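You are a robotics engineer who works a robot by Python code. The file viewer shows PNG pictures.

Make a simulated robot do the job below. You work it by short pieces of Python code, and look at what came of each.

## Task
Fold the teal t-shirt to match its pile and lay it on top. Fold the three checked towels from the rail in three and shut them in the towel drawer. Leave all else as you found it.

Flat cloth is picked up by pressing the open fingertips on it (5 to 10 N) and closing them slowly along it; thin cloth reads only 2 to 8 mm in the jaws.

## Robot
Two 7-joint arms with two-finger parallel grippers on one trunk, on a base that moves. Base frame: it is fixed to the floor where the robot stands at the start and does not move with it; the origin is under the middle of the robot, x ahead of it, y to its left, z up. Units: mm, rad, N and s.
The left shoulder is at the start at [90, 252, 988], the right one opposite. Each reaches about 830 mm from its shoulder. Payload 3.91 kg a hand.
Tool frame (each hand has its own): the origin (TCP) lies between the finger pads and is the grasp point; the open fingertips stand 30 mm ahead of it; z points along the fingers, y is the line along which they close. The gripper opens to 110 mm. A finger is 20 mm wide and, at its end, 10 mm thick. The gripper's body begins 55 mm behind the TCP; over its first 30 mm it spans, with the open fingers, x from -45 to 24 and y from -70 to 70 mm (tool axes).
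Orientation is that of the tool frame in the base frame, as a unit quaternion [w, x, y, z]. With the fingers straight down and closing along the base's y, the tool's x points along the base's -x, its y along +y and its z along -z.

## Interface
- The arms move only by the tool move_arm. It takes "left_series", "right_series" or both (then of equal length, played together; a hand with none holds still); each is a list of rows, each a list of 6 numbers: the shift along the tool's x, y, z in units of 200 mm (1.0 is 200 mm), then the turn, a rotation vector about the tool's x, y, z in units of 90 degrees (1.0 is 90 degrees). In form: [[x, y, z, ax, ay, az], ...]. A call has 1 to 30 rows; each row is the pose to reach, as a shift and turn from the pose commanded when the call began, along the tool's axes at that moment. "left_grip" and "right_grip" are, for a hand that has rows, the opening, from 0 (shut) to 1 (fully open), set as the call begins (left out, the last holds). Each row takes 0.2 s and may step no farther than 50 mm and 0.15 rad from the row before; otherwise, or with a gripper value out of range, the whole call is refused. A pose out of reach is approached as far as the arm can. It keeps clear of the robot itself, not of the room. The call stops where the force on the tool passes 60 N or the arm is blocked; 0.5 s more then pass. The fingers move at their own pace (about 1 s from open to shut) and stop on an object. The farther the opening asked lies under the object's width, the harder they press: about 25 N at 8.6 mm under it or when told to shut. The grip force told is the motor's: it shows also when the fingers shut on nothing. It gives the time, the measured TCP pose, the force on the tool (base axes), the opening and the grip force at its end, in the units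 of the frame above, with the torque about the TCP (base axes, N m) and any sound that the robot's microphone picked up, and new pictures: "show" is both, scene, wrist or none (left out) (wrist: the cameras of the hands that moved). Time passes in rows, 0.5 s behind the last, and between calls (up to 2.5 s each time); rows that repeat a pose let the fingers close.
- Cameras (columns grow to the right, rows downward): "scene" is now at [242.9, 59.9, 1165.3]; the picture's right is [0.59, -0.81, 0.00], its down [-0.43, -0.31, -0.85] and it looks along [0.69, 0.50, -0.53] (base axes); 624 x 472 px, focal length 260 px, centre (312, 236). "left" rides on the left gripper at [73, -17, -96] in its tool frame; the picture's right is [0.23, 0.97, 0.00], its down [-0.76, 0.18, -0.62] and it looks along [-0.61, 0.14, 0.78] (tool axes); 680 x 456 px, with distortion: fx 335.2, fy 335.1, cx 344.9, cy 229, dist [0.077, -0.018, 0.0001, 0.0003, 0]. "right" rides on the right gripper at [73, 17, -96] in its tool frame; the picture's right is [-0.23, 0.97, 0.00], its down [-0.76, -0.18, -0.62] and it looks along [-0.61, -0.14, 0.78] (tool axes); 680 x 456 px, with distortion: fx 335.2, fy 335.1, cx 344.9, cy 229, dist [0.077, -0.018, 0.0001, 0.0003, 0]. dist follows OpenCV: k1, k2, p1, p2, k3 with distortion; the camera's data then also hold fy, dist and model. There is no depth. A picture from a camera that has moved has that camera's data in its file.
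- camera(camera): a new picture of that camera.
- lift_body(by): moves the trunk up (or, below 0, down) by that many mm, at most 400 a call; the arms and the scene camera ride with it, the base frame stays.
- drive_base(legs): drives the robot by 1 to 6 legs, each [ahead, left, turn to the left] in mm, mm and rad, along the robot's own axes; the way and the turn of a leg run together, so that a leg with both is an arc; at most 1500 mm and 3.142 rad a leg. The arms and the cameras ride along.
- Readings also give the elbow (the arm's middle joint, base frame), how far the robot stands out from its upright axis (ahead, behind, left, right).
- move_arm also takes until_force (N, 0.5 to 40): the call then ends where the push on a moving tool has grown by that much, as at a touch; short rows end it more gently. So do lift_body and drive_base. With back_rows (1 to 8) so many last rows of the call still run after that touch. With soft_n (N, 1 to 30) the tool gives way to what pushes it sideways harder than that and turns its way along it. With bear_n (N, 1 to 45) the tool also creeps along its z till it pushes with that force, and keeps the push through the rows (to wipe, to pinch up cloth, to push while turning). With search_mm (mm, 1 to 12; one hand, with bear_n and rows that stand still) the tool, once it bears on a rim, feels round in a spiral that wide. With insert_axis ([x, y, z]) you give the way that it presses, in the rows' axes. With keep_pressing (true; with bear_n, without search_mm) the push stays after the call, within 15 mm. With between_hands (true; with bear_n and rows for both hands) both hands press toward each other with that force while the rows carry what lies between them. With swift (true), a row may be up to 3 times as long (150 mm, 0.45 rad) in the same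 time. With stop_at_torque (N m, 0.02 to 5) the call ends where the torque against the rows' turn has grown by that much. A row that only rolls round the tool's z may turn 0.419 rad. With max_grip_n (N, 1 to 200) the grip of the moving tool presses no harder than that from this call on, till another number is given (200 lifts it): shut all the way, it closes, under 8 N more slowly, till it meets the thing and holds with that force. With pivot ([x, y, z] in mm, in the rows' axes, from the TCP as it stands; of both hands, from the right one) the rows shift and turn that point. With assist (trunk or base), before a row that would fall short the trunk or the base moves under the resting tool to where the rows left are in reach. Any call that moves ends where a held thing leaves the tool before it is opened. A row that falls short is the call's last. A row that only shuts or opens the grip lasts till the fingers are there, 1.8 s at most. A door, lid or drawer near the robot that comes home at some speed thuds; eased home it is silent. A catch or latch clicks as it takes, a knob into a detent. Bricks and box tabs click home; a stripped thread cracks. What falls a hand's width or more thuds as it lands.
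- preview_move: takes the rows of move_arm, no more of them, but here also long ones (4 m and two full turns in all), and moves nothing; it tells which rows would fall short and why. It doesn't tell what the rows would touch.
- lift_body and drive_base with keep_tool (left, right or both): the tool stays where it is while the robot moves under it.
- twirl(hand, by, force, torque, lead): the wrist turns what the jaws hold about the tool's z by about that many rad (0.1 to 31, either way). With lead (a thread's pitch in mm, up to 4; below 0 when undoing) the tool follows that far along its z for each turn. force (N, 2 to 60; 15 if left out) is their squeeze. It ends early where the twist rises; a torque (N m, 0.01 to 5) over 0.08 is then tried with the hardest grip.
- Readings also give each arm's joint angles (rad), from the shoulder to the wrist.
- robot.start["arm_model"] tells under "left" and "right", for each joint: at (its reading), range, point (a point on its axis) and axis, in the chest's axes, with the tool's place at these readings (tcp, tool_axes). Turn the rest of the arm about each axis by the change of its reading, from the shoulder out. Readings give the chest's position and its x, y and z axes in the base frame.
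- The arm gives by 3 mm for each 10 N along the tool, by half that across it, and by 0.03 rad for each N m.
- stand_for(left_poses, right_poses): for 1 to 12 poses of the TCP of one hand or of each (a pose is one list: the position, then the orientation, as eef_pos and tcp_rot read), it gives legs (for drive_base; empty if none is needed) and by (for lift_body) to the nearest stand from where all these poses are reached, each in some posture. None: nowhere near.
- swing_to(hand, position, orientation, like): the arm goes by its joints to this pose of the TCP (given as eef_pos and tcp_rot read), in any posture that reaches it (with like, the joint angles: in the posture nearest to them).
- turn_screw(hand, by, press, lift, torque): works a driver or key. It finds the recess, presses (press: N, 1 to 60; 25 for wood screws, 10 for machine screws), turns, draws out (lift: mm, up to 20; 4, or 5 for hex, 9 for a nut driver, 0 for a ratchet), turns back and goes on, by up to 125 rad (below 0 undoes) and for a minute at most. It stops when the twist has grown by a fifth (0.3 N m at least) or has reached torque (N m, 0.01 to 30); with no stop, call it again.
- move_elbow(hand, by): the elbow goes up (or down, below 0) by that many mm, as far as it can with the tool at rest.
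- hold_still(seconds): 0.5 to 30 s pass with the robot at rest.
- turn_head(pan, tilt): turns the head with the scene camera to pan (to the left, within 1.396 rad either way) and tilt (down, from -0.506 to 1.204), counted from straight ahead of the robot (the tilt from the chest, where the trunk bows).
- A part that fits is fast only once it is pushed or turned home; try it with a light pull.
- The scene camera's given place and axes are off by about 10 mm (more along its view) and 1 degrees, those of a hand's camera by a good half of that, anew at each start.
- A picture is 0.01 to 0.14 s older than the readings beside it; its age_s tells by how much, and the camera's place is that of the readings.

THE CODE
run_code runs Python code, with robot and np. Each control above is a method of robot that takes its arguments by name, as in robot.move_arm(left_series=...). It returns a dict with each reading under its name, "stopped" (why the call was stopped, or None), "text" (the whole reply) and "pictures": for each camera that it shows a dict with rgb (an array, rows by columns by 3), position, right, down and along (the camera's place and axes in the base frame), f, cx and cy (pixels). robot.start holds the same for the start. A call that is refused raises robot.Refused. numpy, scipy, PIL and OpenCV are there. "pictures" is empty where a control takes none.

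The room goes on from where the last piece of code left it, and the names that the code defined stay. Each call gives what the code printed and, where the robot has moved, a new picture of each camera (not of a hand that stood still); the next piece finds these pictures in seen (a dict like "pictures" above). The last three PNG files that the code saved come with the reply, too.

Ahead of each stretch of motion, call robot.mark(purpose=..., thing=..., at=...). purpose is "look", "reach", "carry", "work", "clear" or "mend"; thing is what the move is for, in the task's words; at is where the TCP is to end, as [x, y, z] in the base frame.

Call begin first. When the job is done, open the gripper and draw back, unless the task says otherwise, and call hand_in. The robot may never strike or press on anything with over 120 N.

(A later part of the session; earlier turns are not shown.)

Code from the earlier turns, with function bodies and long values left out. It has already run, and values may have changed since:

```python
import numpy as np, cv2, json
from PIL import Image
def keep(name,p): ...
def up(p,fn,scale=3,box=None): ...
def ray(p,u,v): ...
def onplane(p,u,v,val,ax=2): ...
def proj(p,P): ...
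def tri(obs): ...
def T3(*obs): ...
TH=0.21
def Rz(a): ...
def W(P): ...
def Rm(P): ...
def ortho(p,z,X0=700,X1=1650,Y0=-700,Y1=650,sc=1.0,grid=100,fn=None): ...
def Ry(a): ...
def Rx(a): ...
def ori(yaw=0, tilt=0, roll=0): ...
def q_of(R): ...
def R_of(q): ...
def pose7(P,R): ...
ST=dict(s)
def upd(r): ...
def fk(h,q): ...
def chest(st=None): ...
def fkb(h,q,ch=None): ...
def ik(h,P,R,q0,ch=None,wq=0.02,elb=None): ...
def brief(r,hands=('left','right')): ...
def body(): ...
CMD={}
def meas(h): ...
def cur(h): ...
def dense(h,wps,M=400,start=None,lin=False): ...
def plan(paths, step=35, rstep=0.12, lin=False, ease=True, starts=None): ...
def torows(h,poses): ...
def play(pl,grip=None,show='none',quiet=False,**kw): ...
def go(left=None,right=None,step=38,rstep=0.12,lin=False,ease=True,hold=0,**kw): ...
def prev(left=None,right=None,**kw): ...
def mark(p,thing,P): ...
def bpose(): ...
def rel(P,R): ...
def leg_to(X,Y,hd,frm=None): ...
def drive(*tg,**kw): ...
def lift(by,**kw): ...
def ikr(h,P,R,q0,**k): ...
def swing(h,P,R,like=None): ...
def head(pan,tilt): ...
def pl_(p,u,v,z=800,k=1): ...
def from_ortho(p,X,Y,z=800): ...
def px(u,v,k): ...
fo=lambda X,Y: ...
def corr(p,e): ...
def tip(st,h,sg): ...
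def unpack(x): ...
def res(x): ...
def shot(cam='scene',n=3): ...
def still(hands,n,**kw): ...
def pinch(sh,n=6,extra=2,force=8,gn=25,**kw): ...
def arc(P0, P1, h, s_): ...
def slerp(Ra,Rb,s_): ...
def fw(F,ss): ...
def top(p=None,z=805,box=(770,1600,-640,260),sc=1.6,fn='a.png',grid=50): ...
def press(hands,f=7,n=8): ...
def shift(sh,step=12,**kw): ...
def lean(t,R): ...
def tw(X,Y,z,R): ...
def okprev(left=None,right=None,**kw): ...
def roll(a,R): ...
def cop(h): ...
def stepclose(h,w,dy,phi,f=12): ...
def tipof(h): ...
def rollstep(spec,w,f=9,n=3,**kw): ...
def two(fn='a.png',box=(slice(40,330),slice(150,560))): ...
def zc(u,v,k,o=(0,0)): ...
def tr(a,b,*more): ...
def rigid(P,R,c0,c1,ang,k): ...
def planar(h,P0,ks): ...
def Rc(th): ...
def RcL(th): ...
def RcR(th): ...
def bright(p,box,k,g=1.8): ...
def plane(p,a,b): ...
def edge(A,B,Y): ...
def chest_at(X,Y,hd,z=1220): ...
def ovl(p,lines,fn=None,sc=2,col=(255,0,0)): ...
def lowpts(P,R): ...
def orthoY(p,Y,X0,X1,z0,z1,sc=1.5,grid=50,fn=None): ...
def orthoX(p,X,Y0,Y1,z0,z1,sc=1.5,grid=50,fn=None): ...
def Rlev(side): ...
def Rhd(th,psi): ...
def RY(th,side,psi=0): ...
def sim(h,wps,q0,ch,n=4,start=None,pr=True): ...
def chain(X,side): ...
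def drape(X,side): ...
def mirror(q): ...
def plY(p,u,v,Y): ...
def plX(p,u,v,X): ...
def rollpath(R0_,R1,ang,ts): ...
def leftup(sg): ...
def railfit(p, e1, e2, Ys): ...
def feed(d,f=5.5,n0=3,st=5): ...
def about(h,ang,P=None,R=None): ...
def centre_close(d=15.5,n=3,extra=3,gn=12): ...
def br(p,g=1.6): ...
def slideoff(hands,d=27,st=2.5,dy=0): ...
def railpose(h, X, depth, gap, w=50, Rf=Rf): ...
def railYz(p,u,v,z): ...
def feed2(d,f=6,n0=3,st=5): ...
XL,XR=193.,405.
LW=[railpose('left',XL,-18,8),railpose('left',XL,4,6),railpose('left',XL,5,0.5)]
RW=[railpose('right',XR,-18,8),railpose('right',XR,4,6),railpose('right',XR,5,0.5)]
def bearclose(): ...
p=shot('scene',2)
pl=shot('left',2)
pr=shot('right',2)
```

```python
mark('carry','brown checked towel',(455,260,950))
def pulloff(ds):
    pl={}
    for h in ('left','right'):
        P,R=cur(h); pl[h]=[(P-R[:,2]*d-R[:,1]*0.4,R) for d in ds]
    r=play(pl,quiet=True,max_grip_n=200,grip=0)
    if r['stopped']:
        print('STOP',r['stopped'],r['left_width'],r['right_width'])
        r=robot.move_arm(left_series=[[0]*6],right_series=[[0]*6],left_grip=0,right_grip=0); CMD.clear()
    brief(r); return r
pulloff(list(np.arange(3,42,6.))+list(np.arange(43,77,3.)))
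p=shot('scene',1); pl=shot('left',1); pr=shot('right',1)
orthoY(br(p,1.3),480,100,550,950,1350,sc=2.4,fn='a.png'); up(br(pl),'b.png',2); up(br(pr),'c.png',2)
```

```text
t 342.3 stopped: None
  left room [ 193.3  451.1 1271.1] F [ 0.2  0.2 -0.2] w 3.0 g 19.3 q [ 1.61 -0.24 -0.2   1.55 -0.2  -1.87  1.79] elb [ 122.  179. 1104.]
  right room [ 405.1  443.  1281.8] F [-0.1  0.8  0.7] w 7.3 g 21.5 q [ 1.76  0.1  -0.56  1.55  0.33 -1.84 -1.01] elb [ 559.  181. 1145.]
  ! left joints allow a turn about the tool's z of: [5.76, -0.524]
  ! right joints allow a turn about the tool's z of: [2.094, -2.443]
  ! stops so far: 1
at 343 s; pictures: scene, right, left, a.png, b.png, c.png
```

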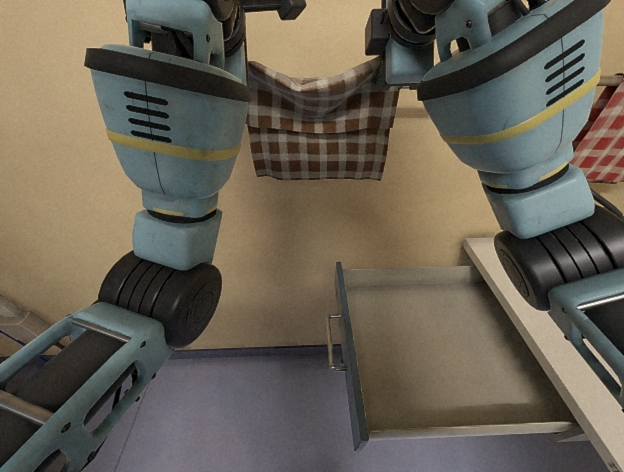

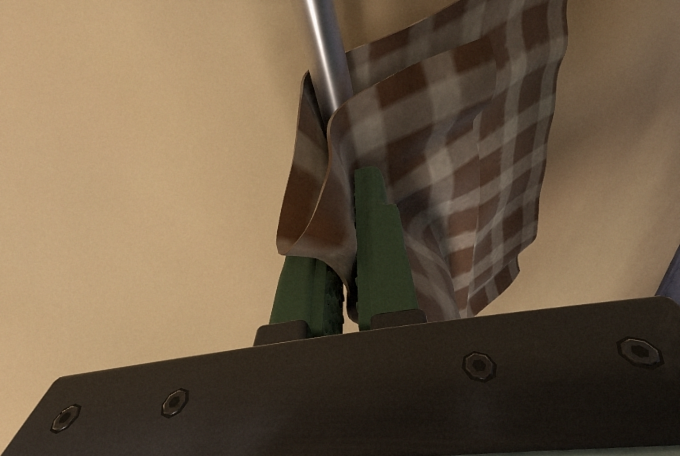

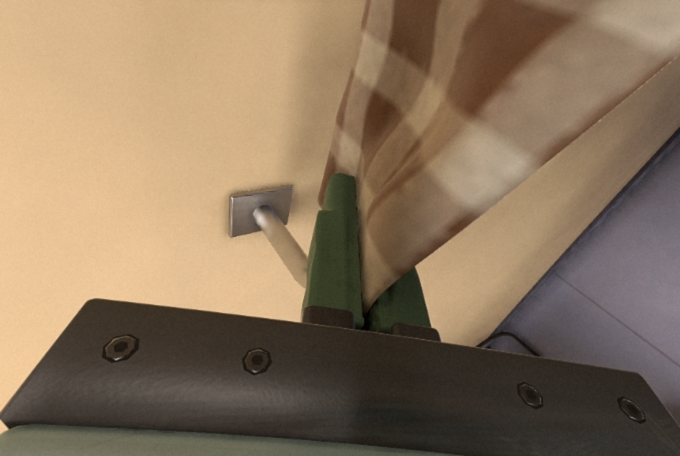

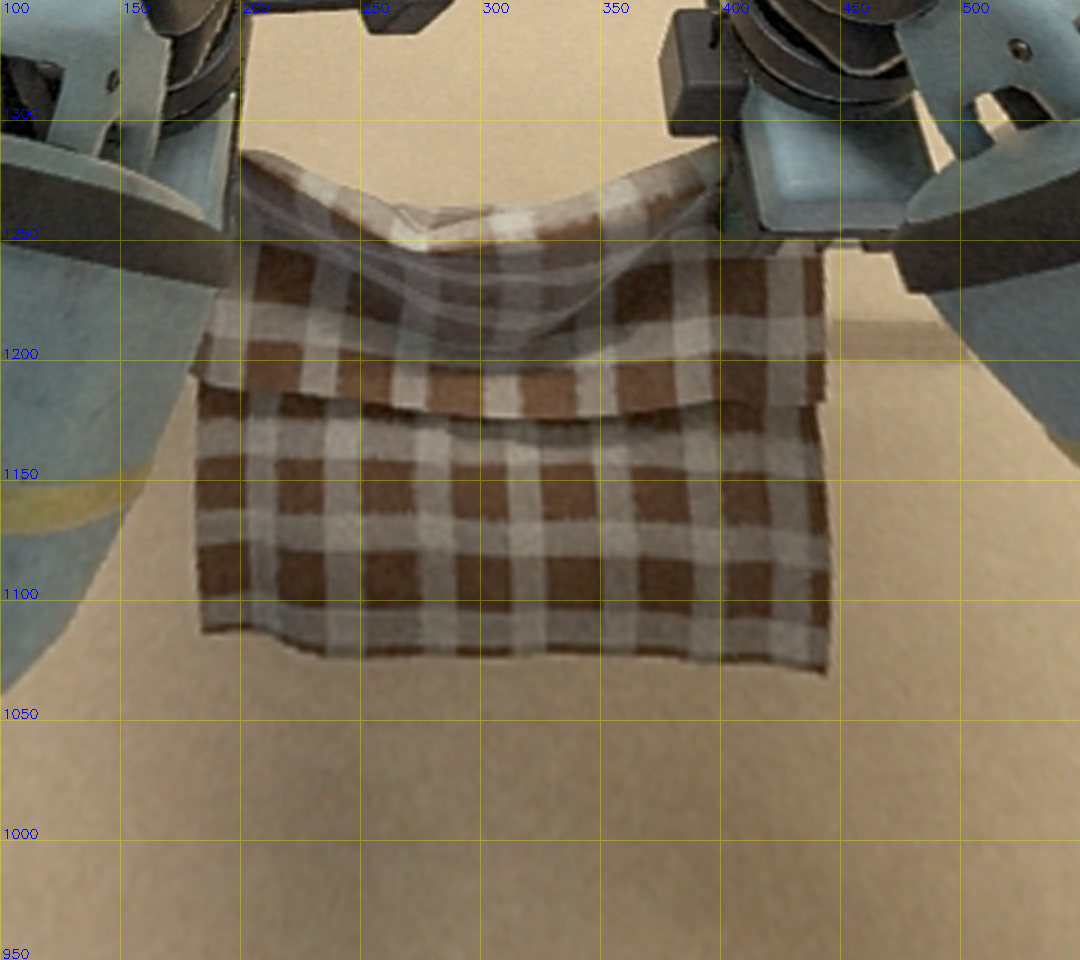

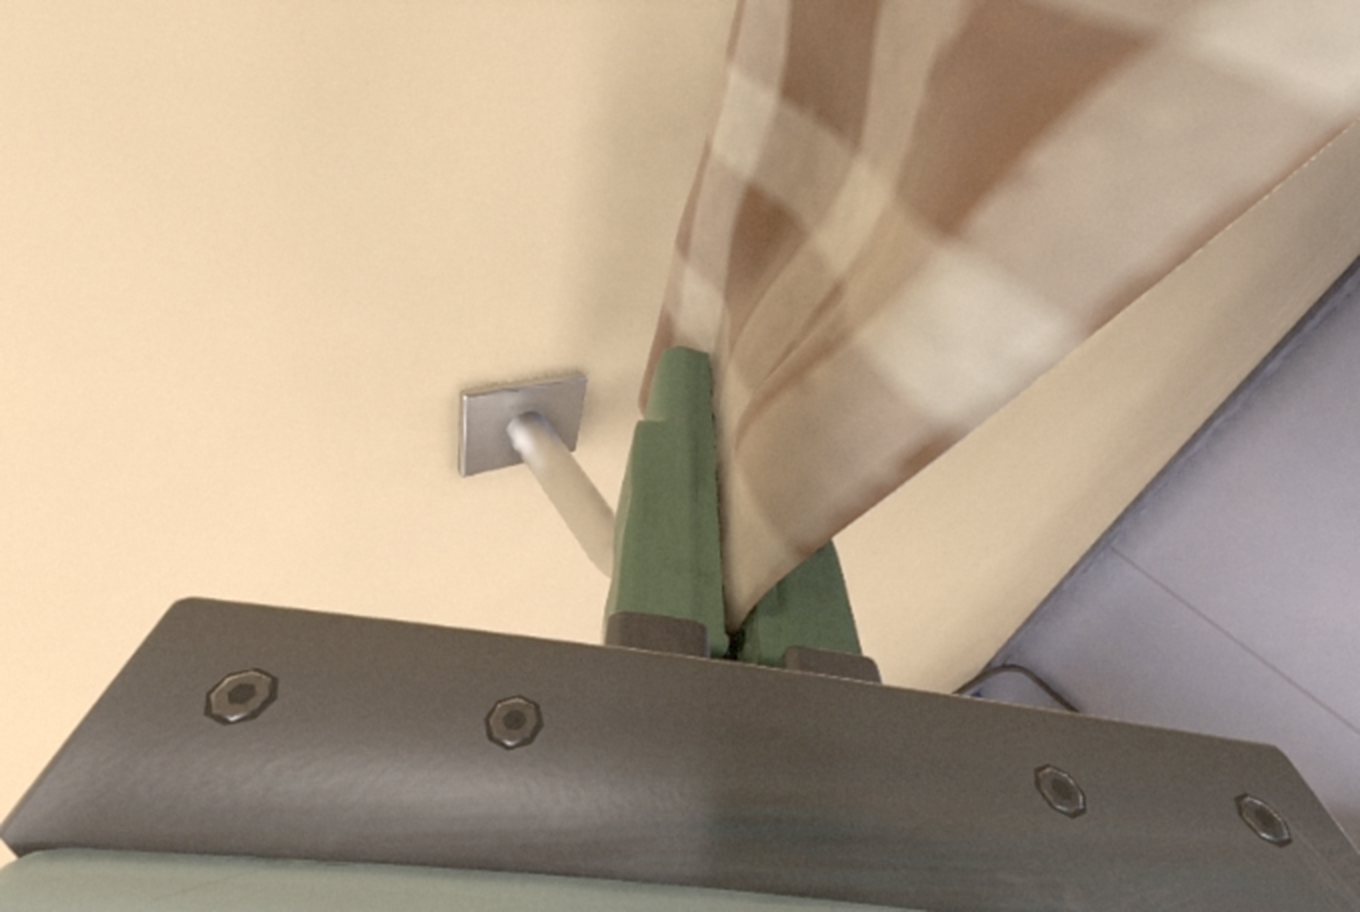

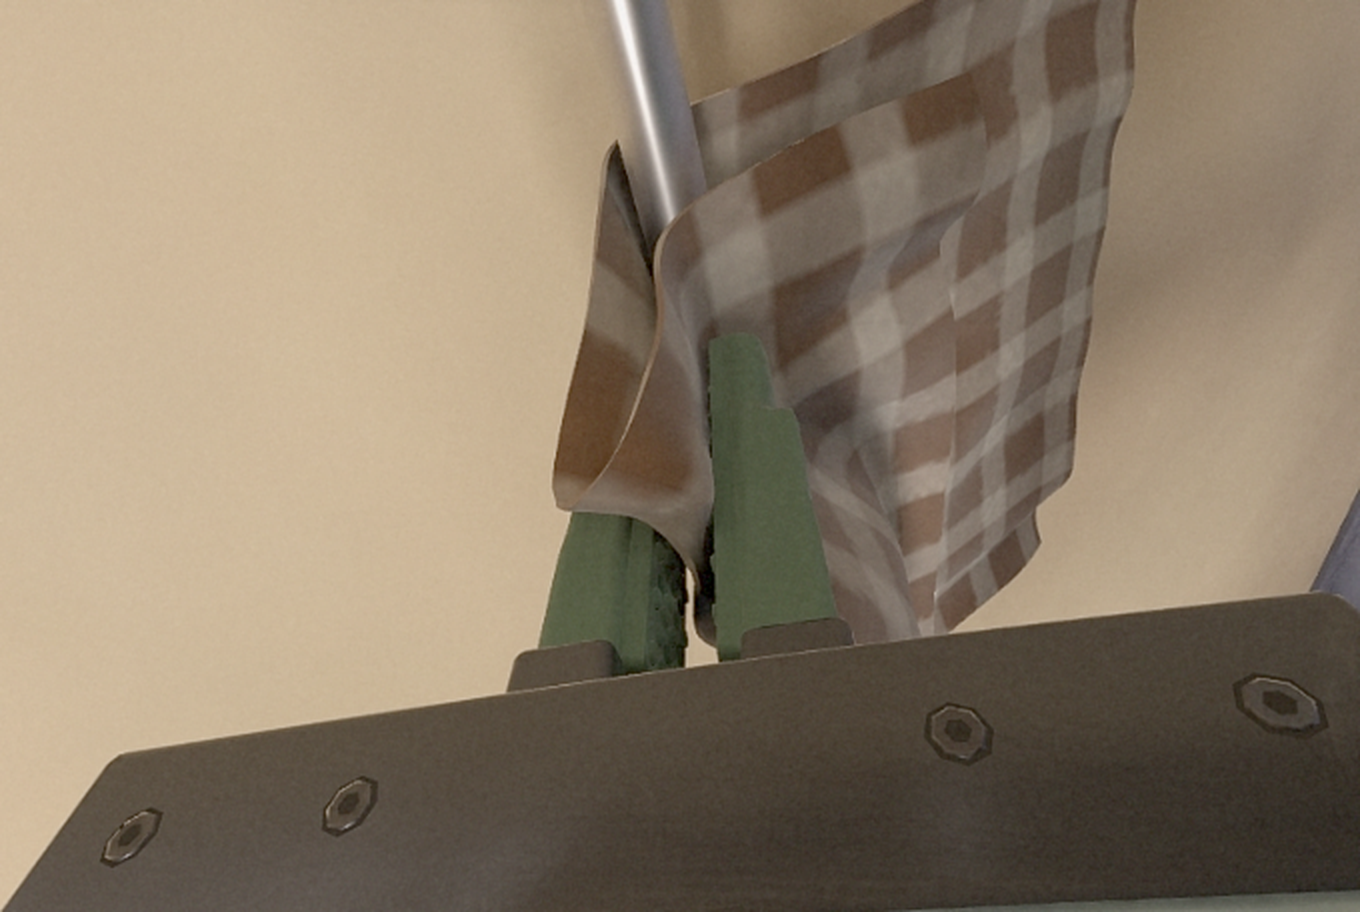

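```python
print(tipof('left'),tipof('right'))
def offrail(X,dy=0,dz=0): return [tw(X,400+dy,1250+dz,RY(25,'R')),tw(X,310+dy,1170+dz,RY(22,'R')),tw(X,275+dy,1060+dz,RY(28,'R'))]
def drp(X,Y0=300,zf=676): return [tw(X,Y0-12,zf+250,RY(45,'R')),tw(X,Y0+135,zf+95,RY(50,'R')),tw(X,Y0+70,zf+24,RY(50,'R')),tw(X,Y0-20,zf+45,RY(52,'R'))]
ch=chest_at(277,-193,88.1,1190)
o1=sim('left',offrail(187),ST['left_joint angles'],ch,start=cur('left')); o2=sim('right',offrail(411,-8,6),ST['right_joint angles'],ch,start=cur('right'))
for B,cz in (((540,-193,88),1190),((400,-193,88),1190),((540,-160,88),1250)):
    ch=chest_at(*B,cz); print(B,cz)
    sim('left',drp(450),o1[-1],ch); sim('right',drp(674),o2[-1],ch)
```

```text
[ 193.41286749  475.6870117  1253.8849704 ] [ 405.22015875  467.57171374 1264.62364137]
l [ 187.  400. 1250.] [ 1.41 -0.21 -0.31  1.95 -0.27 -1.93  1.79] 0.0 0.0 elb [ 115.  152. 1047.] wr [ 187.  201. 1343.]
l [ 187.  310. 1170.] [ 1.08 -0.16 -0.51  2.36 -0.42 -1.99  1.82] 0.0 0.0 elb [103.  93. 956.] wr [ 187.  106. 1252.]
l [ 187.  275. 1060.] [ 0.76 -0.05 -0.63  2.45 -0.47 -1.88  1.93] 0.0 0.0 elb [ 67.  11. 888.] wr [ 187.   81. 1163.]
r [ 411.  392. 1256.] [ 1.59  0.19 -0.59  1.97  0.26 -1.92 -0.91] 0.0 0.0 elb [ 588.  162. 1098.] wr [ 411.  193. 1349.]
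r [ 411.  302. 1176.] [ 1.54  0.45 -0.9   2.39  0.32 -1.99 -0.49] 0.0 0.0 elb [ 664.  134. 1085.] wr [ 411.   98. 1258.]
r [ 411.  267. 1066.] [ 0.65 -0.24 -0.46  2.49 -0.47 -1.78 -1.51] 2.4 0.01 elb [442. -36. 884.] wr [ 409.   75. 1170.]
(540, -193, 88) 1190
l [450. 288. 926.] [ 0.58 -0.02 -0.54  2.25 -0.32 -1.76  2.  ] 0.0 0.0 elb [315. -41. 865.] wr [ 450.  132. 1082.]
l [450. 435. 771.] [ 0.77 -0.03 -0.42  1.44 -0.17 -1.2   2.06] 0.0 0.0 elb [317.  19. 890.] wr [450. 294. 940.]
l [450. 370. 700.] [ 0.56  0.   -0.46  1.5  -0.26 -1.08  2.14] 0.0 0.0 elb [306. -44. 863.] wr [450. 229. 869.]
l [450. 280. 721.] [ 0.34  0.04 -0.51  1.84 -0.32 -1.24  2.13] 0.0 0.0 elb [ 292. -117.  850.] wr [450. 145. 894.]
r [674. 288. 926.] [ 0.49 -0.2  -0.35  2.26 -0.34 -1.66 -1.46] 0.0 0.0 elb [719. -83. 866.] wr [ 674.  132. 1082.]
r [674. 435. 771.] [ 0.74 -0.17 -0.2   1.42 -0.22 -1.14 -1.36] 0.0 0.0 elb [736.  -5. 891.] wr [674. 294. 940.]
r [674. 370. 700.] [ 0.52 -0.14 -0.24  1.49 -0.26 -1.   -1.32] 0.0 0.0 elb [742. -73. 864.] wr [674. 229. 868.]
r [674. 280. 721.] [ 0.27 -0.13 -0.29  1.85 -0.29 -1.15 -1.35] 0.0 0.0 elb [ 742. -154.  853.] wr [674. 145. 894.]
(400, -193, 88) 1190
l [450. 288. 926.] [ 0.69 -0.26 -0.78  1.92 -0.52 -1.74  2.18] 0.0 0.0 elb [261. -20. 891.] wr [ 450.  132. 1082.]
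l [450. 435. 771.] [ 0.93 -0.27 -0.58  1.08 -0.34 -1.16  2.31] 0.0 0.0 elb [260.  50. 931.] wr [450. 294. 940.]
l [450. 370. 700.] [ 0.73 -0.23 -0.66  1.15 -0.45 -1.08  2.42] 0.0 0.0 elb [247.  -3. 894.] wr [450. 229. 869.]
l [450. 280. 721.] [ 0.51 -0.18 -0.74  1.53 -0.5  -1.29  2.38] 0.0 0.0 elb [231. -71. 866.] wr [450. 145. 894.]
r [674. 288. 926.] [ 0.5  -0.05  0.06  2.34  0.03 -1.7  -1.67] 0.0 0.0 elb [643. -78. 858.] wr [ 674.  132. 1082.]
r [674. 435. 771.] [ 0.72 -0.04  0.06  1.49  0.01 -1.16 -1.67] 0.0 0.0 elb [648.  -9. 883.] wr [674. 294. 940.]
r [674. 370. 700.] [ 0.5  -0.04  0.06  1.56  0.03 -1.01 -1.68] 0.0 0.0 elb [646. -79. 858.] wr [674. 229. 869.]
r [674. 280. 721.] [ 0.26 -0.04  0.06  1.92  0.04 -1.16 -1.69] 0.0 0.0 elb [ 641. -159.  849.] wr [674. 145. 894.]
(540, -160, 88) 1250
l [450. 288. 926.] [ 0.31  0.08 -0.59  2.17 -0.31 -1.58  2.12] 0.0 0.0 elb [281. -68. 919.] wr [ 450.  132. 1082.]
l [450. 435. 771.] [ 0.59  0.01 -0.5   1.27 -0.17 -1.03  2.17] 0.0 0.0 elb [305.  21. 951.] wr [450. 294. 940.]
l [450. 370. 700.] [ 0.41  0.03 -0.53  1.29 -0.3  -0.9   2.28] 0.0 0.0 elb [299. -34. 928.] wr [450. 229. 869.]
l [450. 280. 721.] [ 0.18  0.09 -0.56  1.66 -0.34 -1.07  2.27] 0.0 0.0 elb [ 277. -110.  913.] wr [450. 145. 894.]
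r [674. 288. 926.] [ 0.19 -0.11 -0.37  2.18 -0.31 -1.46 -1.36] 0.0 0.0 elb [ 745. -119.  917.] wr [ 674.  132. 1082.]
r [674. 435. 771.] [ 0.55 -0.12 -0.25  1.25 -0.21 -0.96 -1.27] 0.0 0.0 elb [749.  -6. 949.] wr [674. 294. 939.]
r [674. 370. 700.] [ 0.36 -0.11 -0.27  1.28 -0.28 -0.81 -1.22] 0.0 0.0 elb [752. -64. 927.] wr [674. 229. 868.]
r [674. 280. 721.] [ 0.09 -0.08 -0.31  1.66 -0.3  -0.97 -1.25] 0.0 0.0 elb [ 758. -152.  914.] wr [674. 145. 894.]
at 343 s; pictures: none, as the robot has not moved
```

```python
lift(60)
TL,TR=tipof('left'),tipof('right'); print(TL,TR)
def offrail(X,dy=0,dz=0): return [tw(X,400+dy,1295+dz,RY(28,'R')),tw(X,318+dy,1215+dz,RY(24,'R')),tw(X,280+dy,1085+dz,RY(30,'R'))]
LW=offrail(187.5); RW=offrail(411,-8,7)
okprev(left=LW,right=RW)
go(left=LW,right=RW,step=20,rstep=.08)
p=shot('scene',1); up(br(p,1.2),'a.png',2.2)
```

```text
t 345.2 stopped: None
  left room [ 193.7  452.6 1328.1] F [ 0.7 -0.2  0.4] w 3.0 g 19.1 q [ 1.45 -0.22 -0.2   1.4  -0.17 -1.75  1.82] elb [ 113.  147. 1179.]
  right room [ 405.3  445.3 1338.2] F [0.1 0.5 1.1] w 7.3 g 21.8 q [ 1.62  0.14 -0.65  1.4   0.41 -1.69 -0.98] elb [ 568.  146. 1228.]
  ! stops so far: 1
base room [ 276. -193.    0.] 1.537 chest [ 277. -195. 1252.] pitch 10.4 out [670.0, 280.0, 320.0, 360.0] [-502.0, 13.0] [0.002, 0.752]
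[ 193.68990325  477.13825032 1310.8916996 ] [ 405.4591197   469.88043691 1321.01925524]
t 349.7 stopped: None
  left room [ 188.4  251.5 1103.6] F [ 0.4 -0.2 -0.1] w 3.0 g 18.8 q [ 0.53 -0.02 -0.59  2.34 -0.41 -1.74  1.99] elb [ 54. -31. 946.]
  right room [ 410.4  243.7 1110.2] F [-0.1  0.5  0.8] w 7.3 g 21.5 q [ 0.93  0.47 -0.91  2.39  0.05 -1.81 -0.58] elb [ 665.   33. 1036.]
  ! left joints allow a turn about the tool's z of: [6.283, -0.349]
  ! right joints allow a turn about the tool's z of: [2.094, -4.014]
  ! stops so far: 1
at 350 s; pictures: scene, right, left, a.png
```

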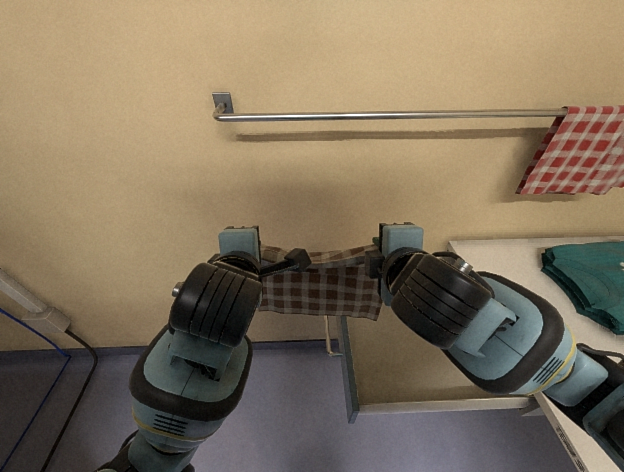

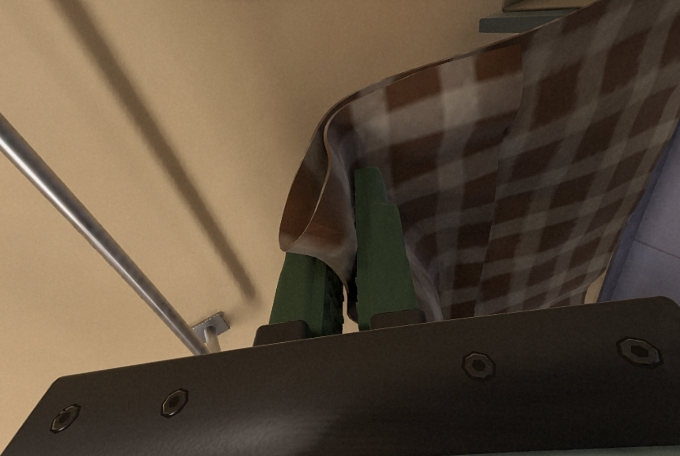

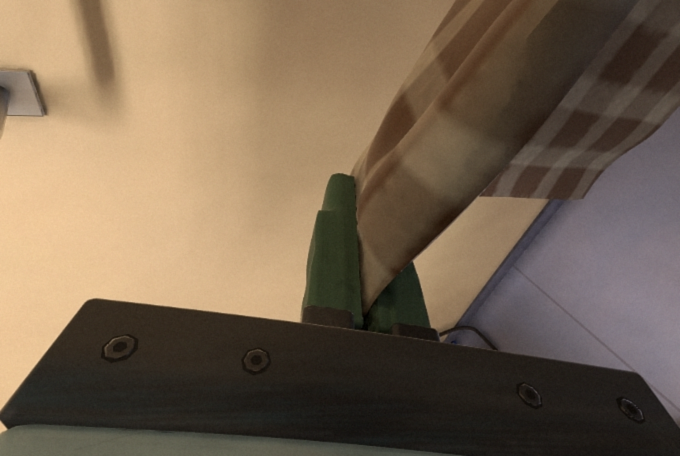

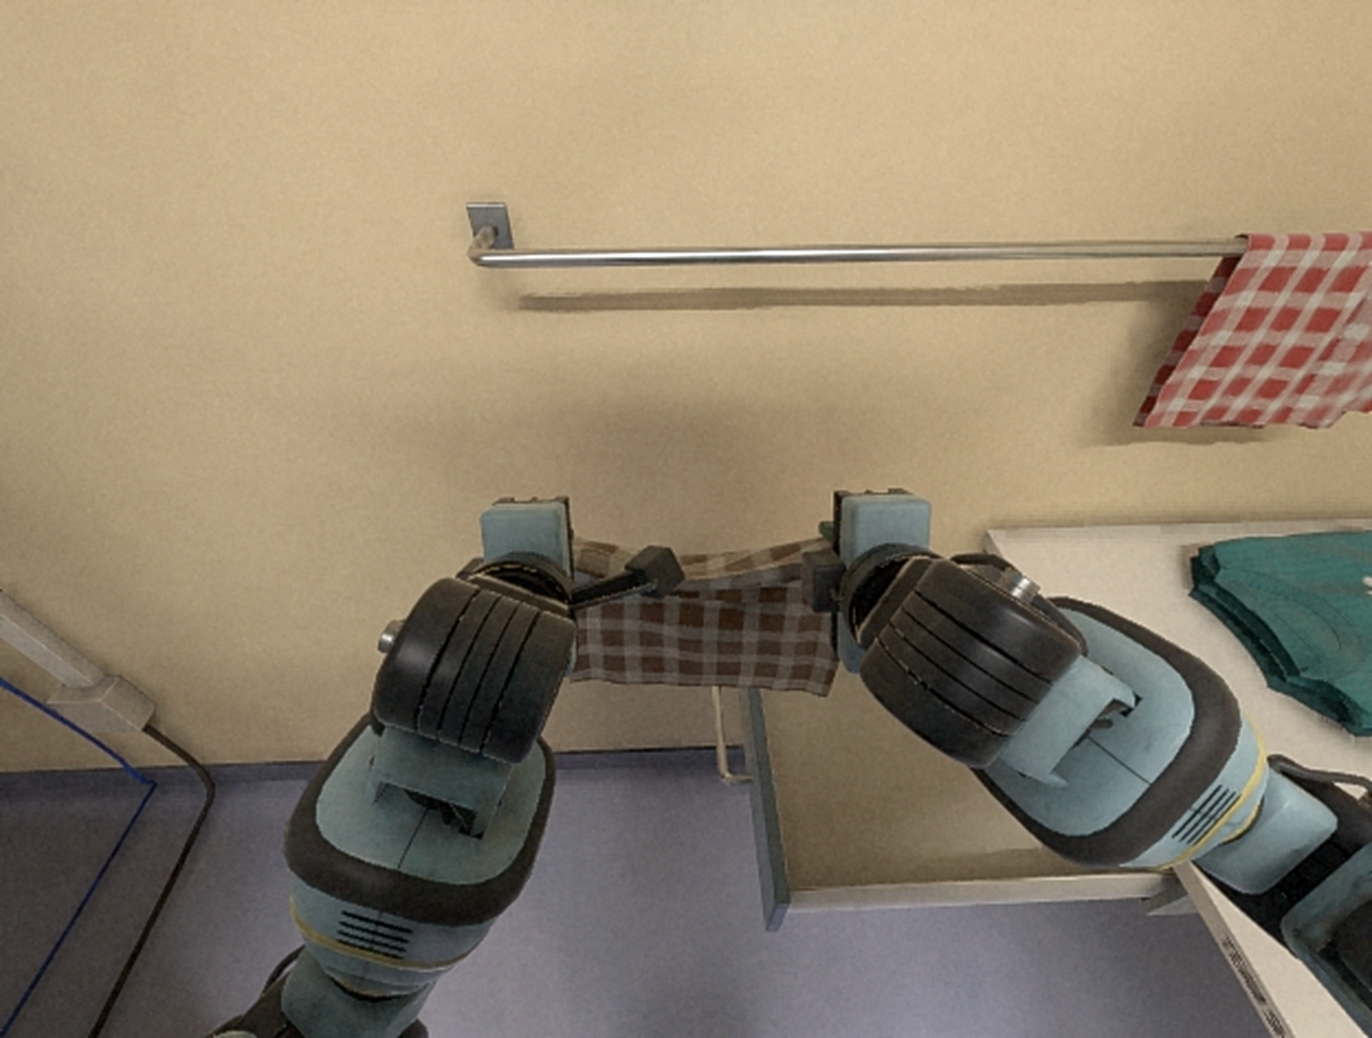

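```python
b,hd=bpose()
mark('carry','brown checked towel',(450,275,1103))
drive((b[0]+266,b[1]+22,hd))
robot.hold_still(seconds=0.5) if False else None
p=shot('scene',1); pl=shot('left',1); pr=shot('right',1)
up(br(p,1.2),'a.png',2.2); up(br(pl,1.3),'b.png',2); up(br(pr,1.3),'c.png',2)
```

```text
t 353.4 stopped: None
  left room [ 455.2  272.9 1103.3] F [-0.1 -0.4 -0.4] w 3.0 g 18.8 q [ 0.53 -0.02 -0.59  2.34 -0.41 -1.74  1.98] elb [321. -10. 946.]
  right room [ 677.8  264.6 1110.5] F [-0.1  0.6  0.5] w 7.3 g 21.4 q [ 0.93  0.47 -0.91  2.39  0.05 -1.81 -0.58] elb [ 933.   54. 1036.]
  ! stops so far: 1
base room [ 546. -170.    0.] 1.536 chest [ 544. -176. 1253.] pitch 10.3 out [480.0, 280.0, 320.0, 460.0] [-502.0, 13.0] [0.002, 0.752]
at 354 s; pictures: scene, right, left, a.png, b.png, c.png
```

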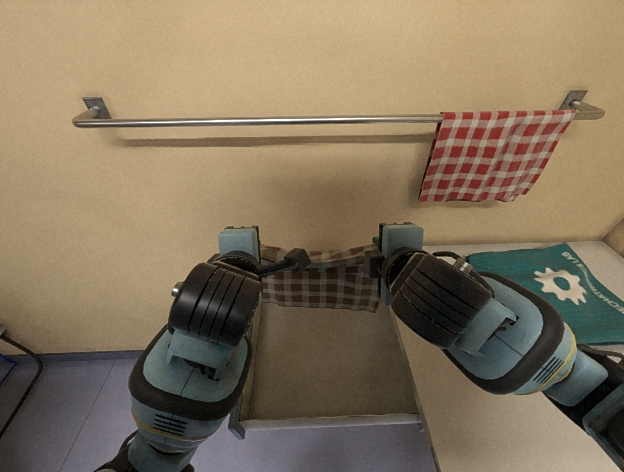

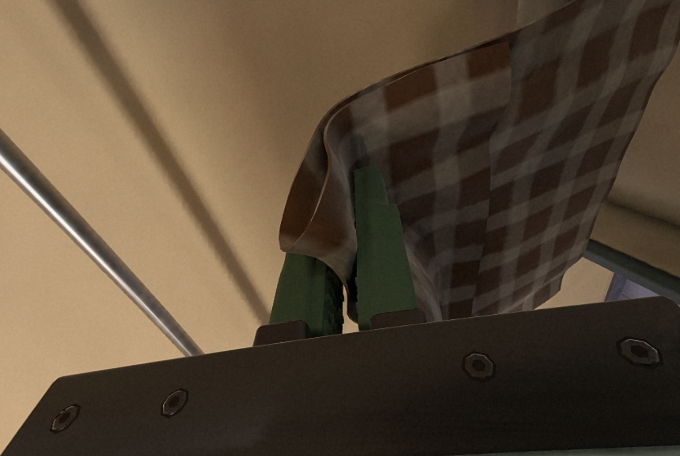

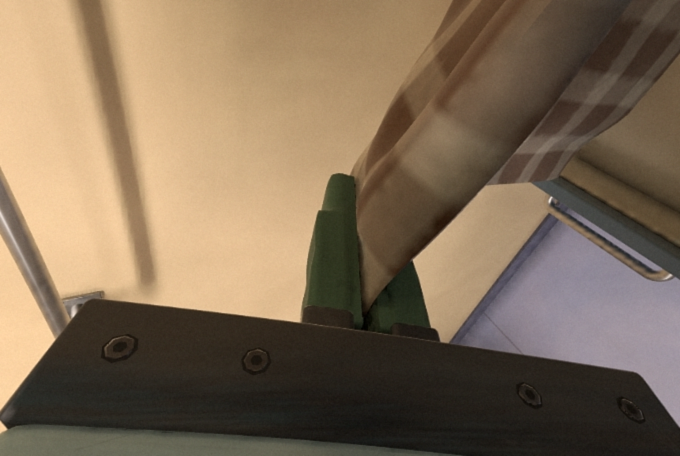

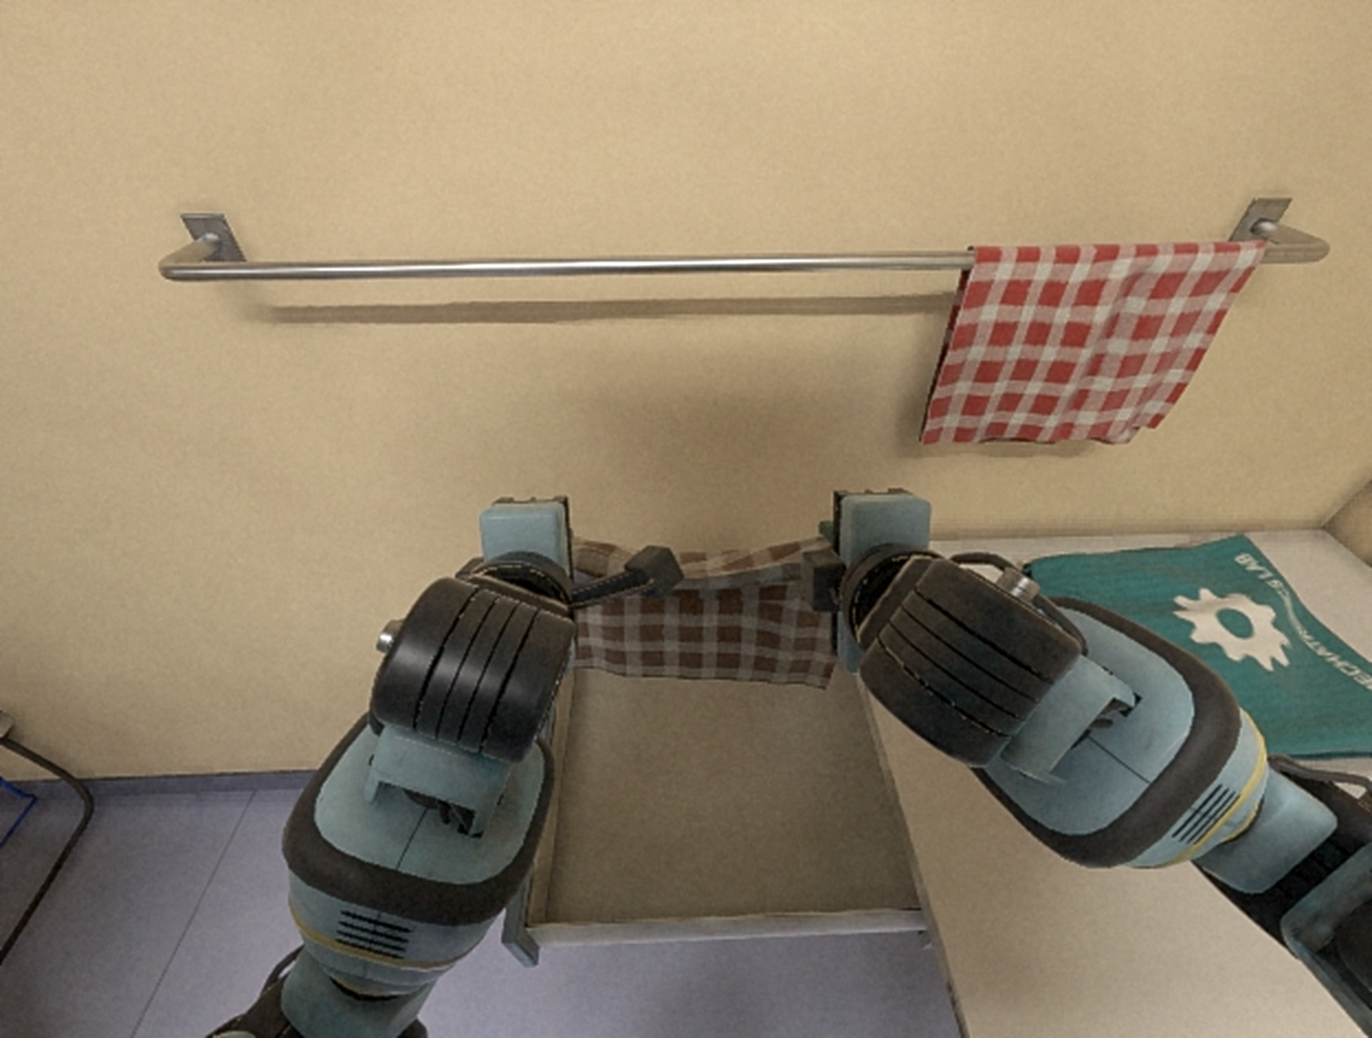

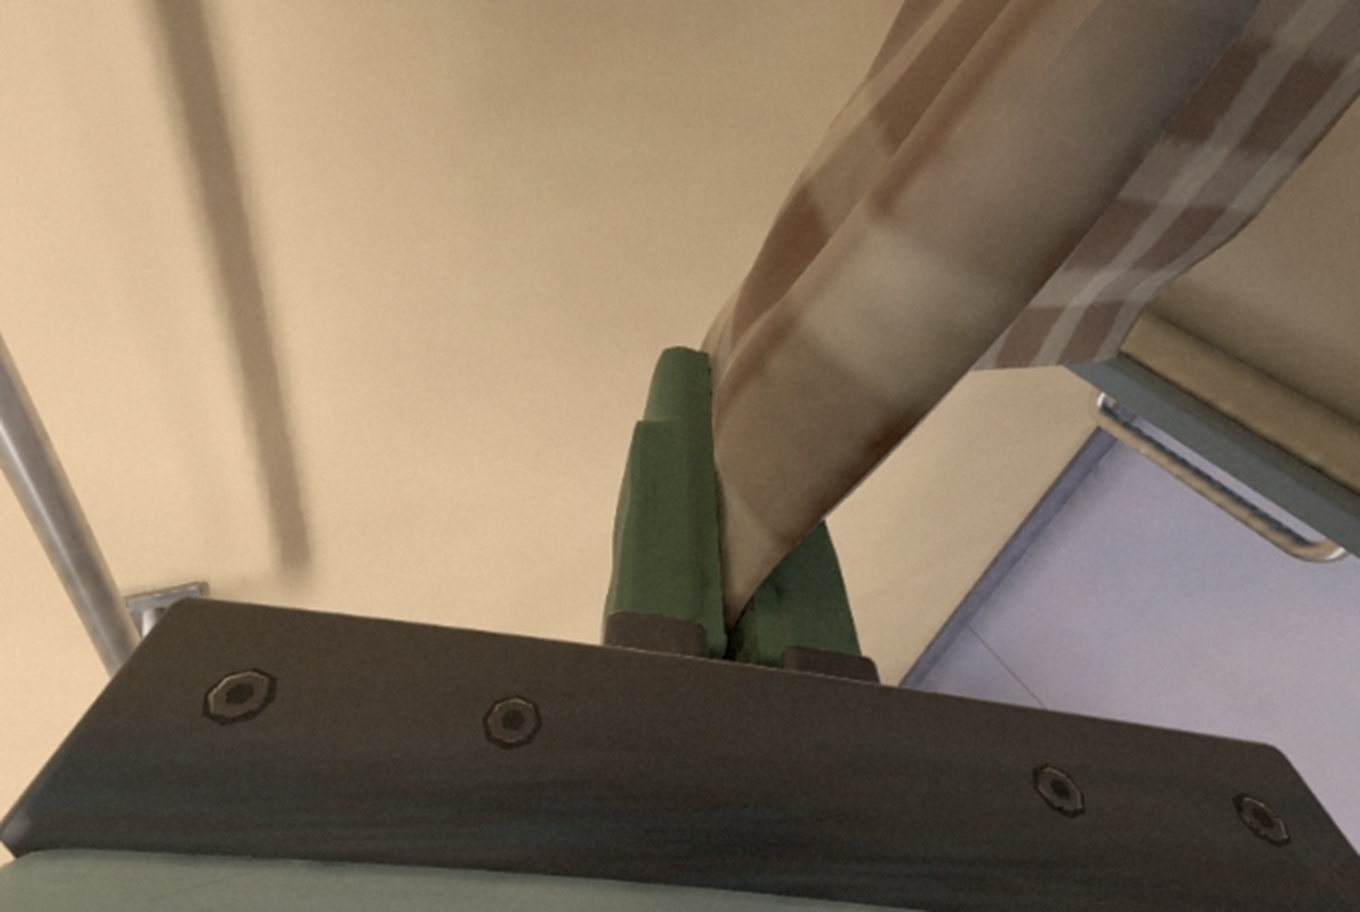

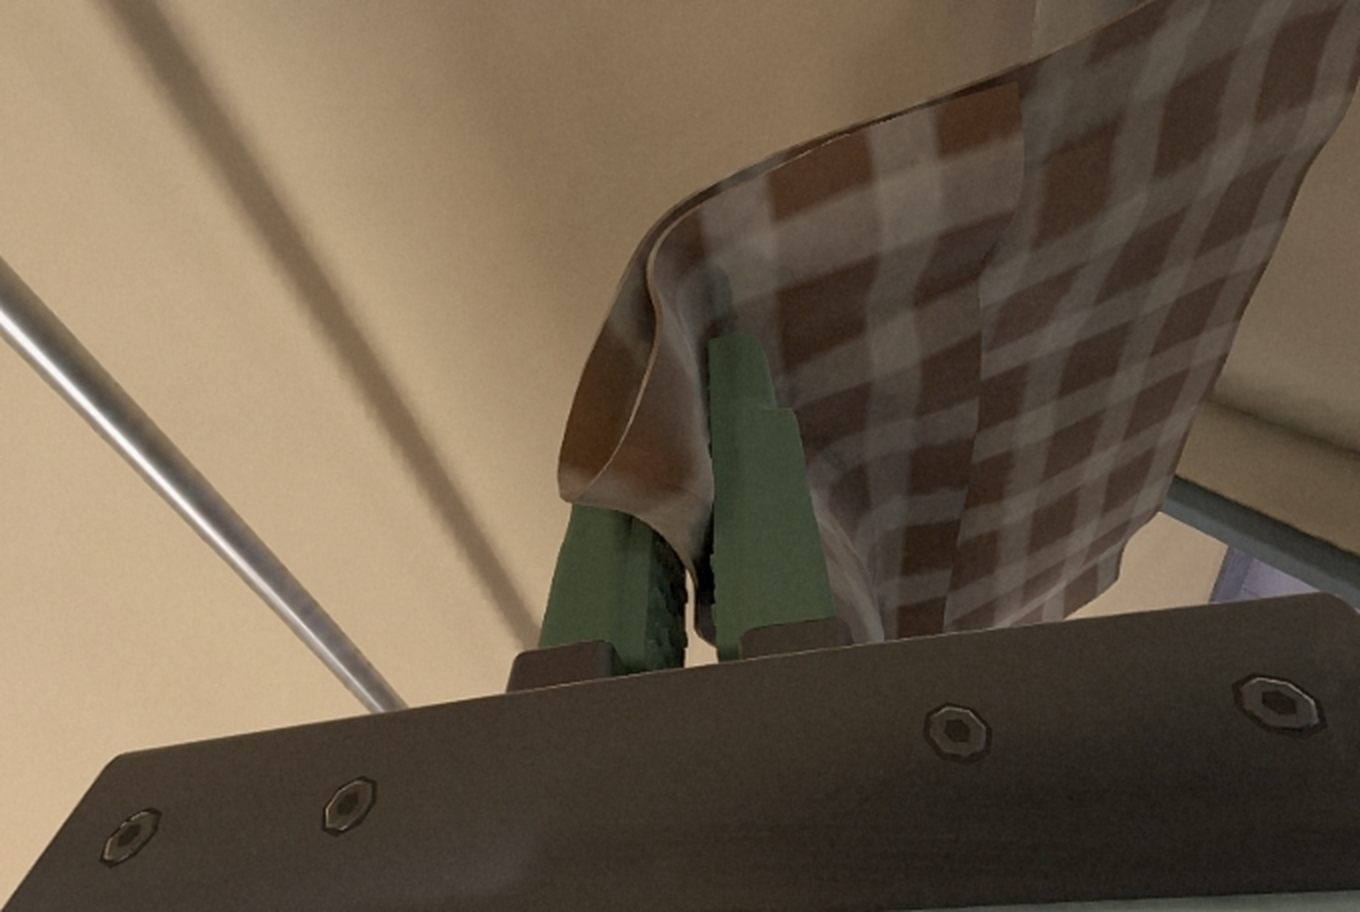

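```python
pp=[shot('scene',1) for i in range(1)]; pl=shot('left',1); pr=shot('right',1); p=pp[0]
print(tipof('left').round(),tipof('right').round())
up(br(p,1.4),'a.png',5,(220,220,430,350)); 
Image.fromarray(np.hstack([br(pl,1.4)['rgb'],br(pr,1.4)['rgb']])).save('b.png')
a=ortho(p,772,300,900,20,600,sc=1.3,grid=50); b=orthoY(p,310,350,800,800,1150,sc=2)
Image.fromarray(a).save('c.png')
```

```text
[ 455.  299. 1088.] [ 678.  291. 1096.]
at 354 s; pictures: a.png, b.png, c.png
```

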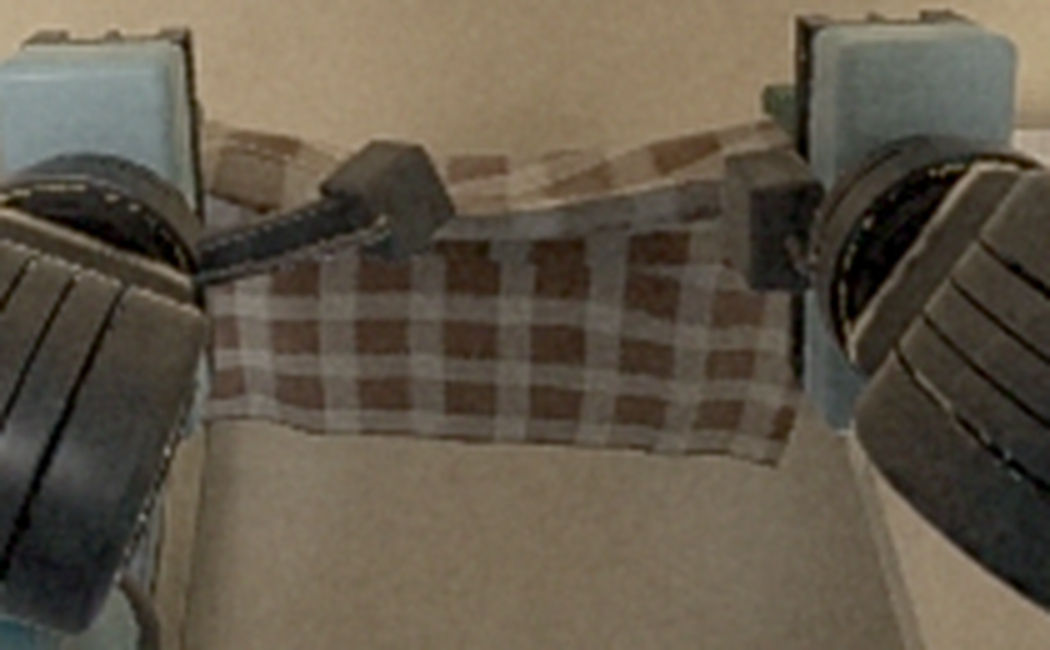

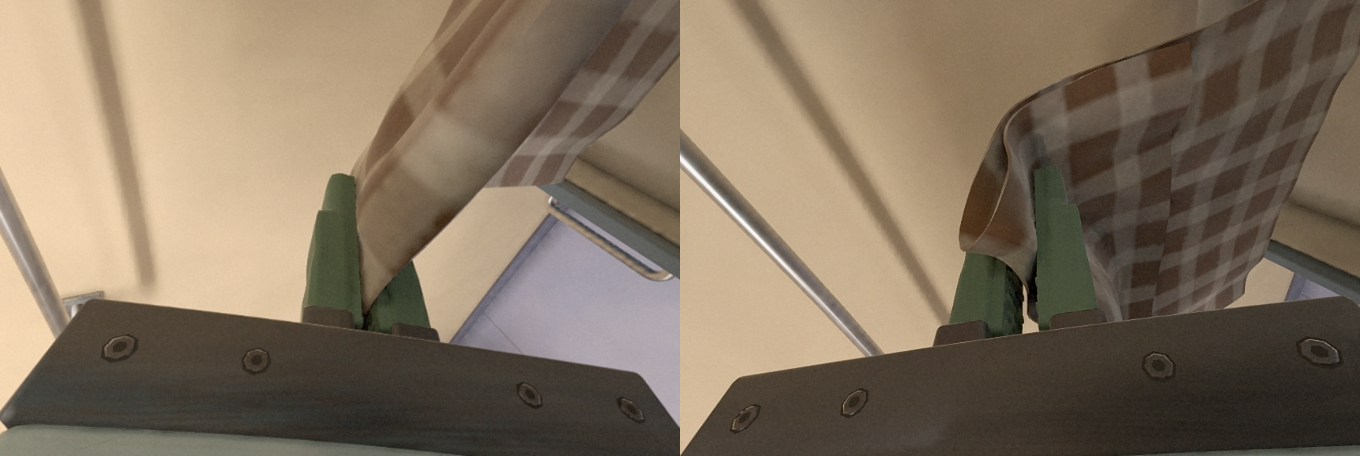

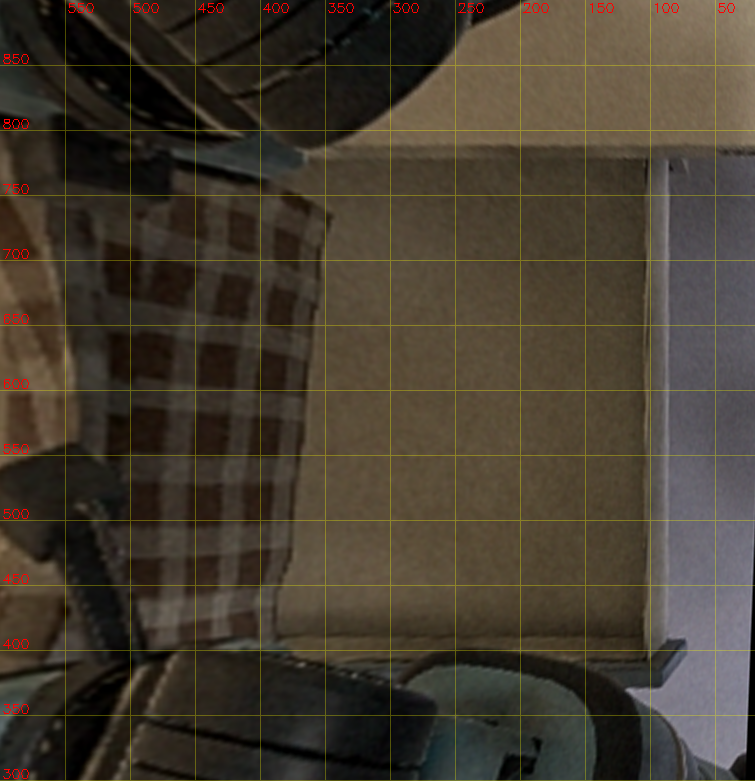

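```python
print('C left',tr((pl,559,183),(pr,564,291)), tr((pl,559,183),(p,258,303)),tr((pr,564,291),(p,258,303)))
for Y in (295,305,315,325): print(Y,'C right',plY(p,375.2,312.5,Y).round(),'C mid',plY(p,318,307.5,Y).round(),'A right',plY(pr,510,41,Y).round(),'Cl',plY(pl,559,183,Y).round(),plY(pr,564,291,Y).round())
print(tr((pr,654,30),(p,360,311)))
for X in (700,705,710): print(plX(pr,510,41,X).round(),plX(pr,280,247,X).round(),plX(pr,330,118,X).round())
```

```text
C left (array([435.1, 302.3, 897.3]), [3.2, 3.2]) (array([436.3, 294.8, 914.7]), [4.6, 4.6]) (array([427.7, 309.9, 893. ]), [1.6, 1.6])
295 C right [711. 295. 860.] C mid [570. 295. 891.] A right [ 699.  295. 1006.] Cl [439. 295. 908.] [461. 295. 918.]
305 C right [716. 305. 842.] C mid [571. 305. 875.] A right [695. 305. 994.] Cl [429. 305. 881.] [436. 305. 899.]
315 C right [721. 315. 825.] C mid [572. 315. 859.] A right [691. 315. 982.] Cl [420. 315. 854.] [412. 315. 880.]
325 C right [726. 325. 808.] C mid [572. 325. 842.] A right [687. 325. 970.] Cl [411. 325. 827.] [388. 325. 860.]
(array([668.1, 292.3, 886.6]), [6.7, 6.7])
[ 700.  291. 1010.] [ 700.  239. 1139.] [ 700.  298. 1096.]
[ 705.  279. 1025.] [ 705.  232. 1140.] [ 705.  285. 1101.]
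[ 710.  266. 1040.] [ 710.  226. 1140.] [ 710.  271. 1107.]
at 354 s; pictures: none, as the robot has not moved
```

```python
Y0,zf=318,676; XL,XR=450.,672.5
def both(pts,XL_=None,XR_=None):
    # pts: (Y,z,theta,dy,dz): the left hand is dy farther and dz higher than the right
    return dict(left=[tw(XL_ or XL,Y+dy/2,z+dz/2,RY(t,'R')) for Y,z,t,dy,dz in pts],right=[tw(XR_ or XR,Y-dy/2,z-dz/2,RY(t,'R')) for Y,z,t,dy,dz in pts])
pa=[(Y0-16,zf+330,36,8,-10),(Y0-14,zf+245,42,4,-16),(Y0-6,zf+215,46,4,-16),(Y0+55,zf+160,48,6,-14),(Y0+126,zf+97,50,8,-10)]
pb=[(Y0+126,zf+80,50,8,-8),(Y0+105,zf+55,50,8,-6),(Y0+62,zf+26,50,9,-4),(Y0-25,zf+45,52,9,-4)]
prev(**both(pa+pb))
mark('work','brown checked towel',both(pb)['left'][2][0])
okprev(**both(pa))
go(**both(pa),step=15,rstep=.06)
p=shot('scene',2); pl=shot('left',2); pr=shot('right',2)
up(br(p,1.4),'a.png',5,(215,260,435,420)); up(br(pl,1.5),'b.png',2); up(br(pr,1.5),'c.png',2)
```

```text
19 rows: every row is in reach
t 361.0 stopped: None
  left room [450.4 427.7 791.3] F [-0.2  0.1 -0.3] w 3.0 g 18.7 q [ 0.65 -0.03 -0.44  1.13 -0.18 -0.96  2.13] elb [322.  27. 965.]
  right room [672.5 420.4 800.8] F [-0.5  0.4 -0.5] w 7.3 g 21.8 q [ 0.87  0.23 -1.01  1.17  0.16 -0.96 -0.66] elb [ 855.   57. 1005.]
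  ! left joints allow a turn about the tool's z of: [6.283, -0.873]
  ! right joints allow a turn about the tool's z of: [2.443, -3.491]
  ! stops so far: 1
at 361 s; pictures: scene, right, left, a.png, b.png, c.png
```

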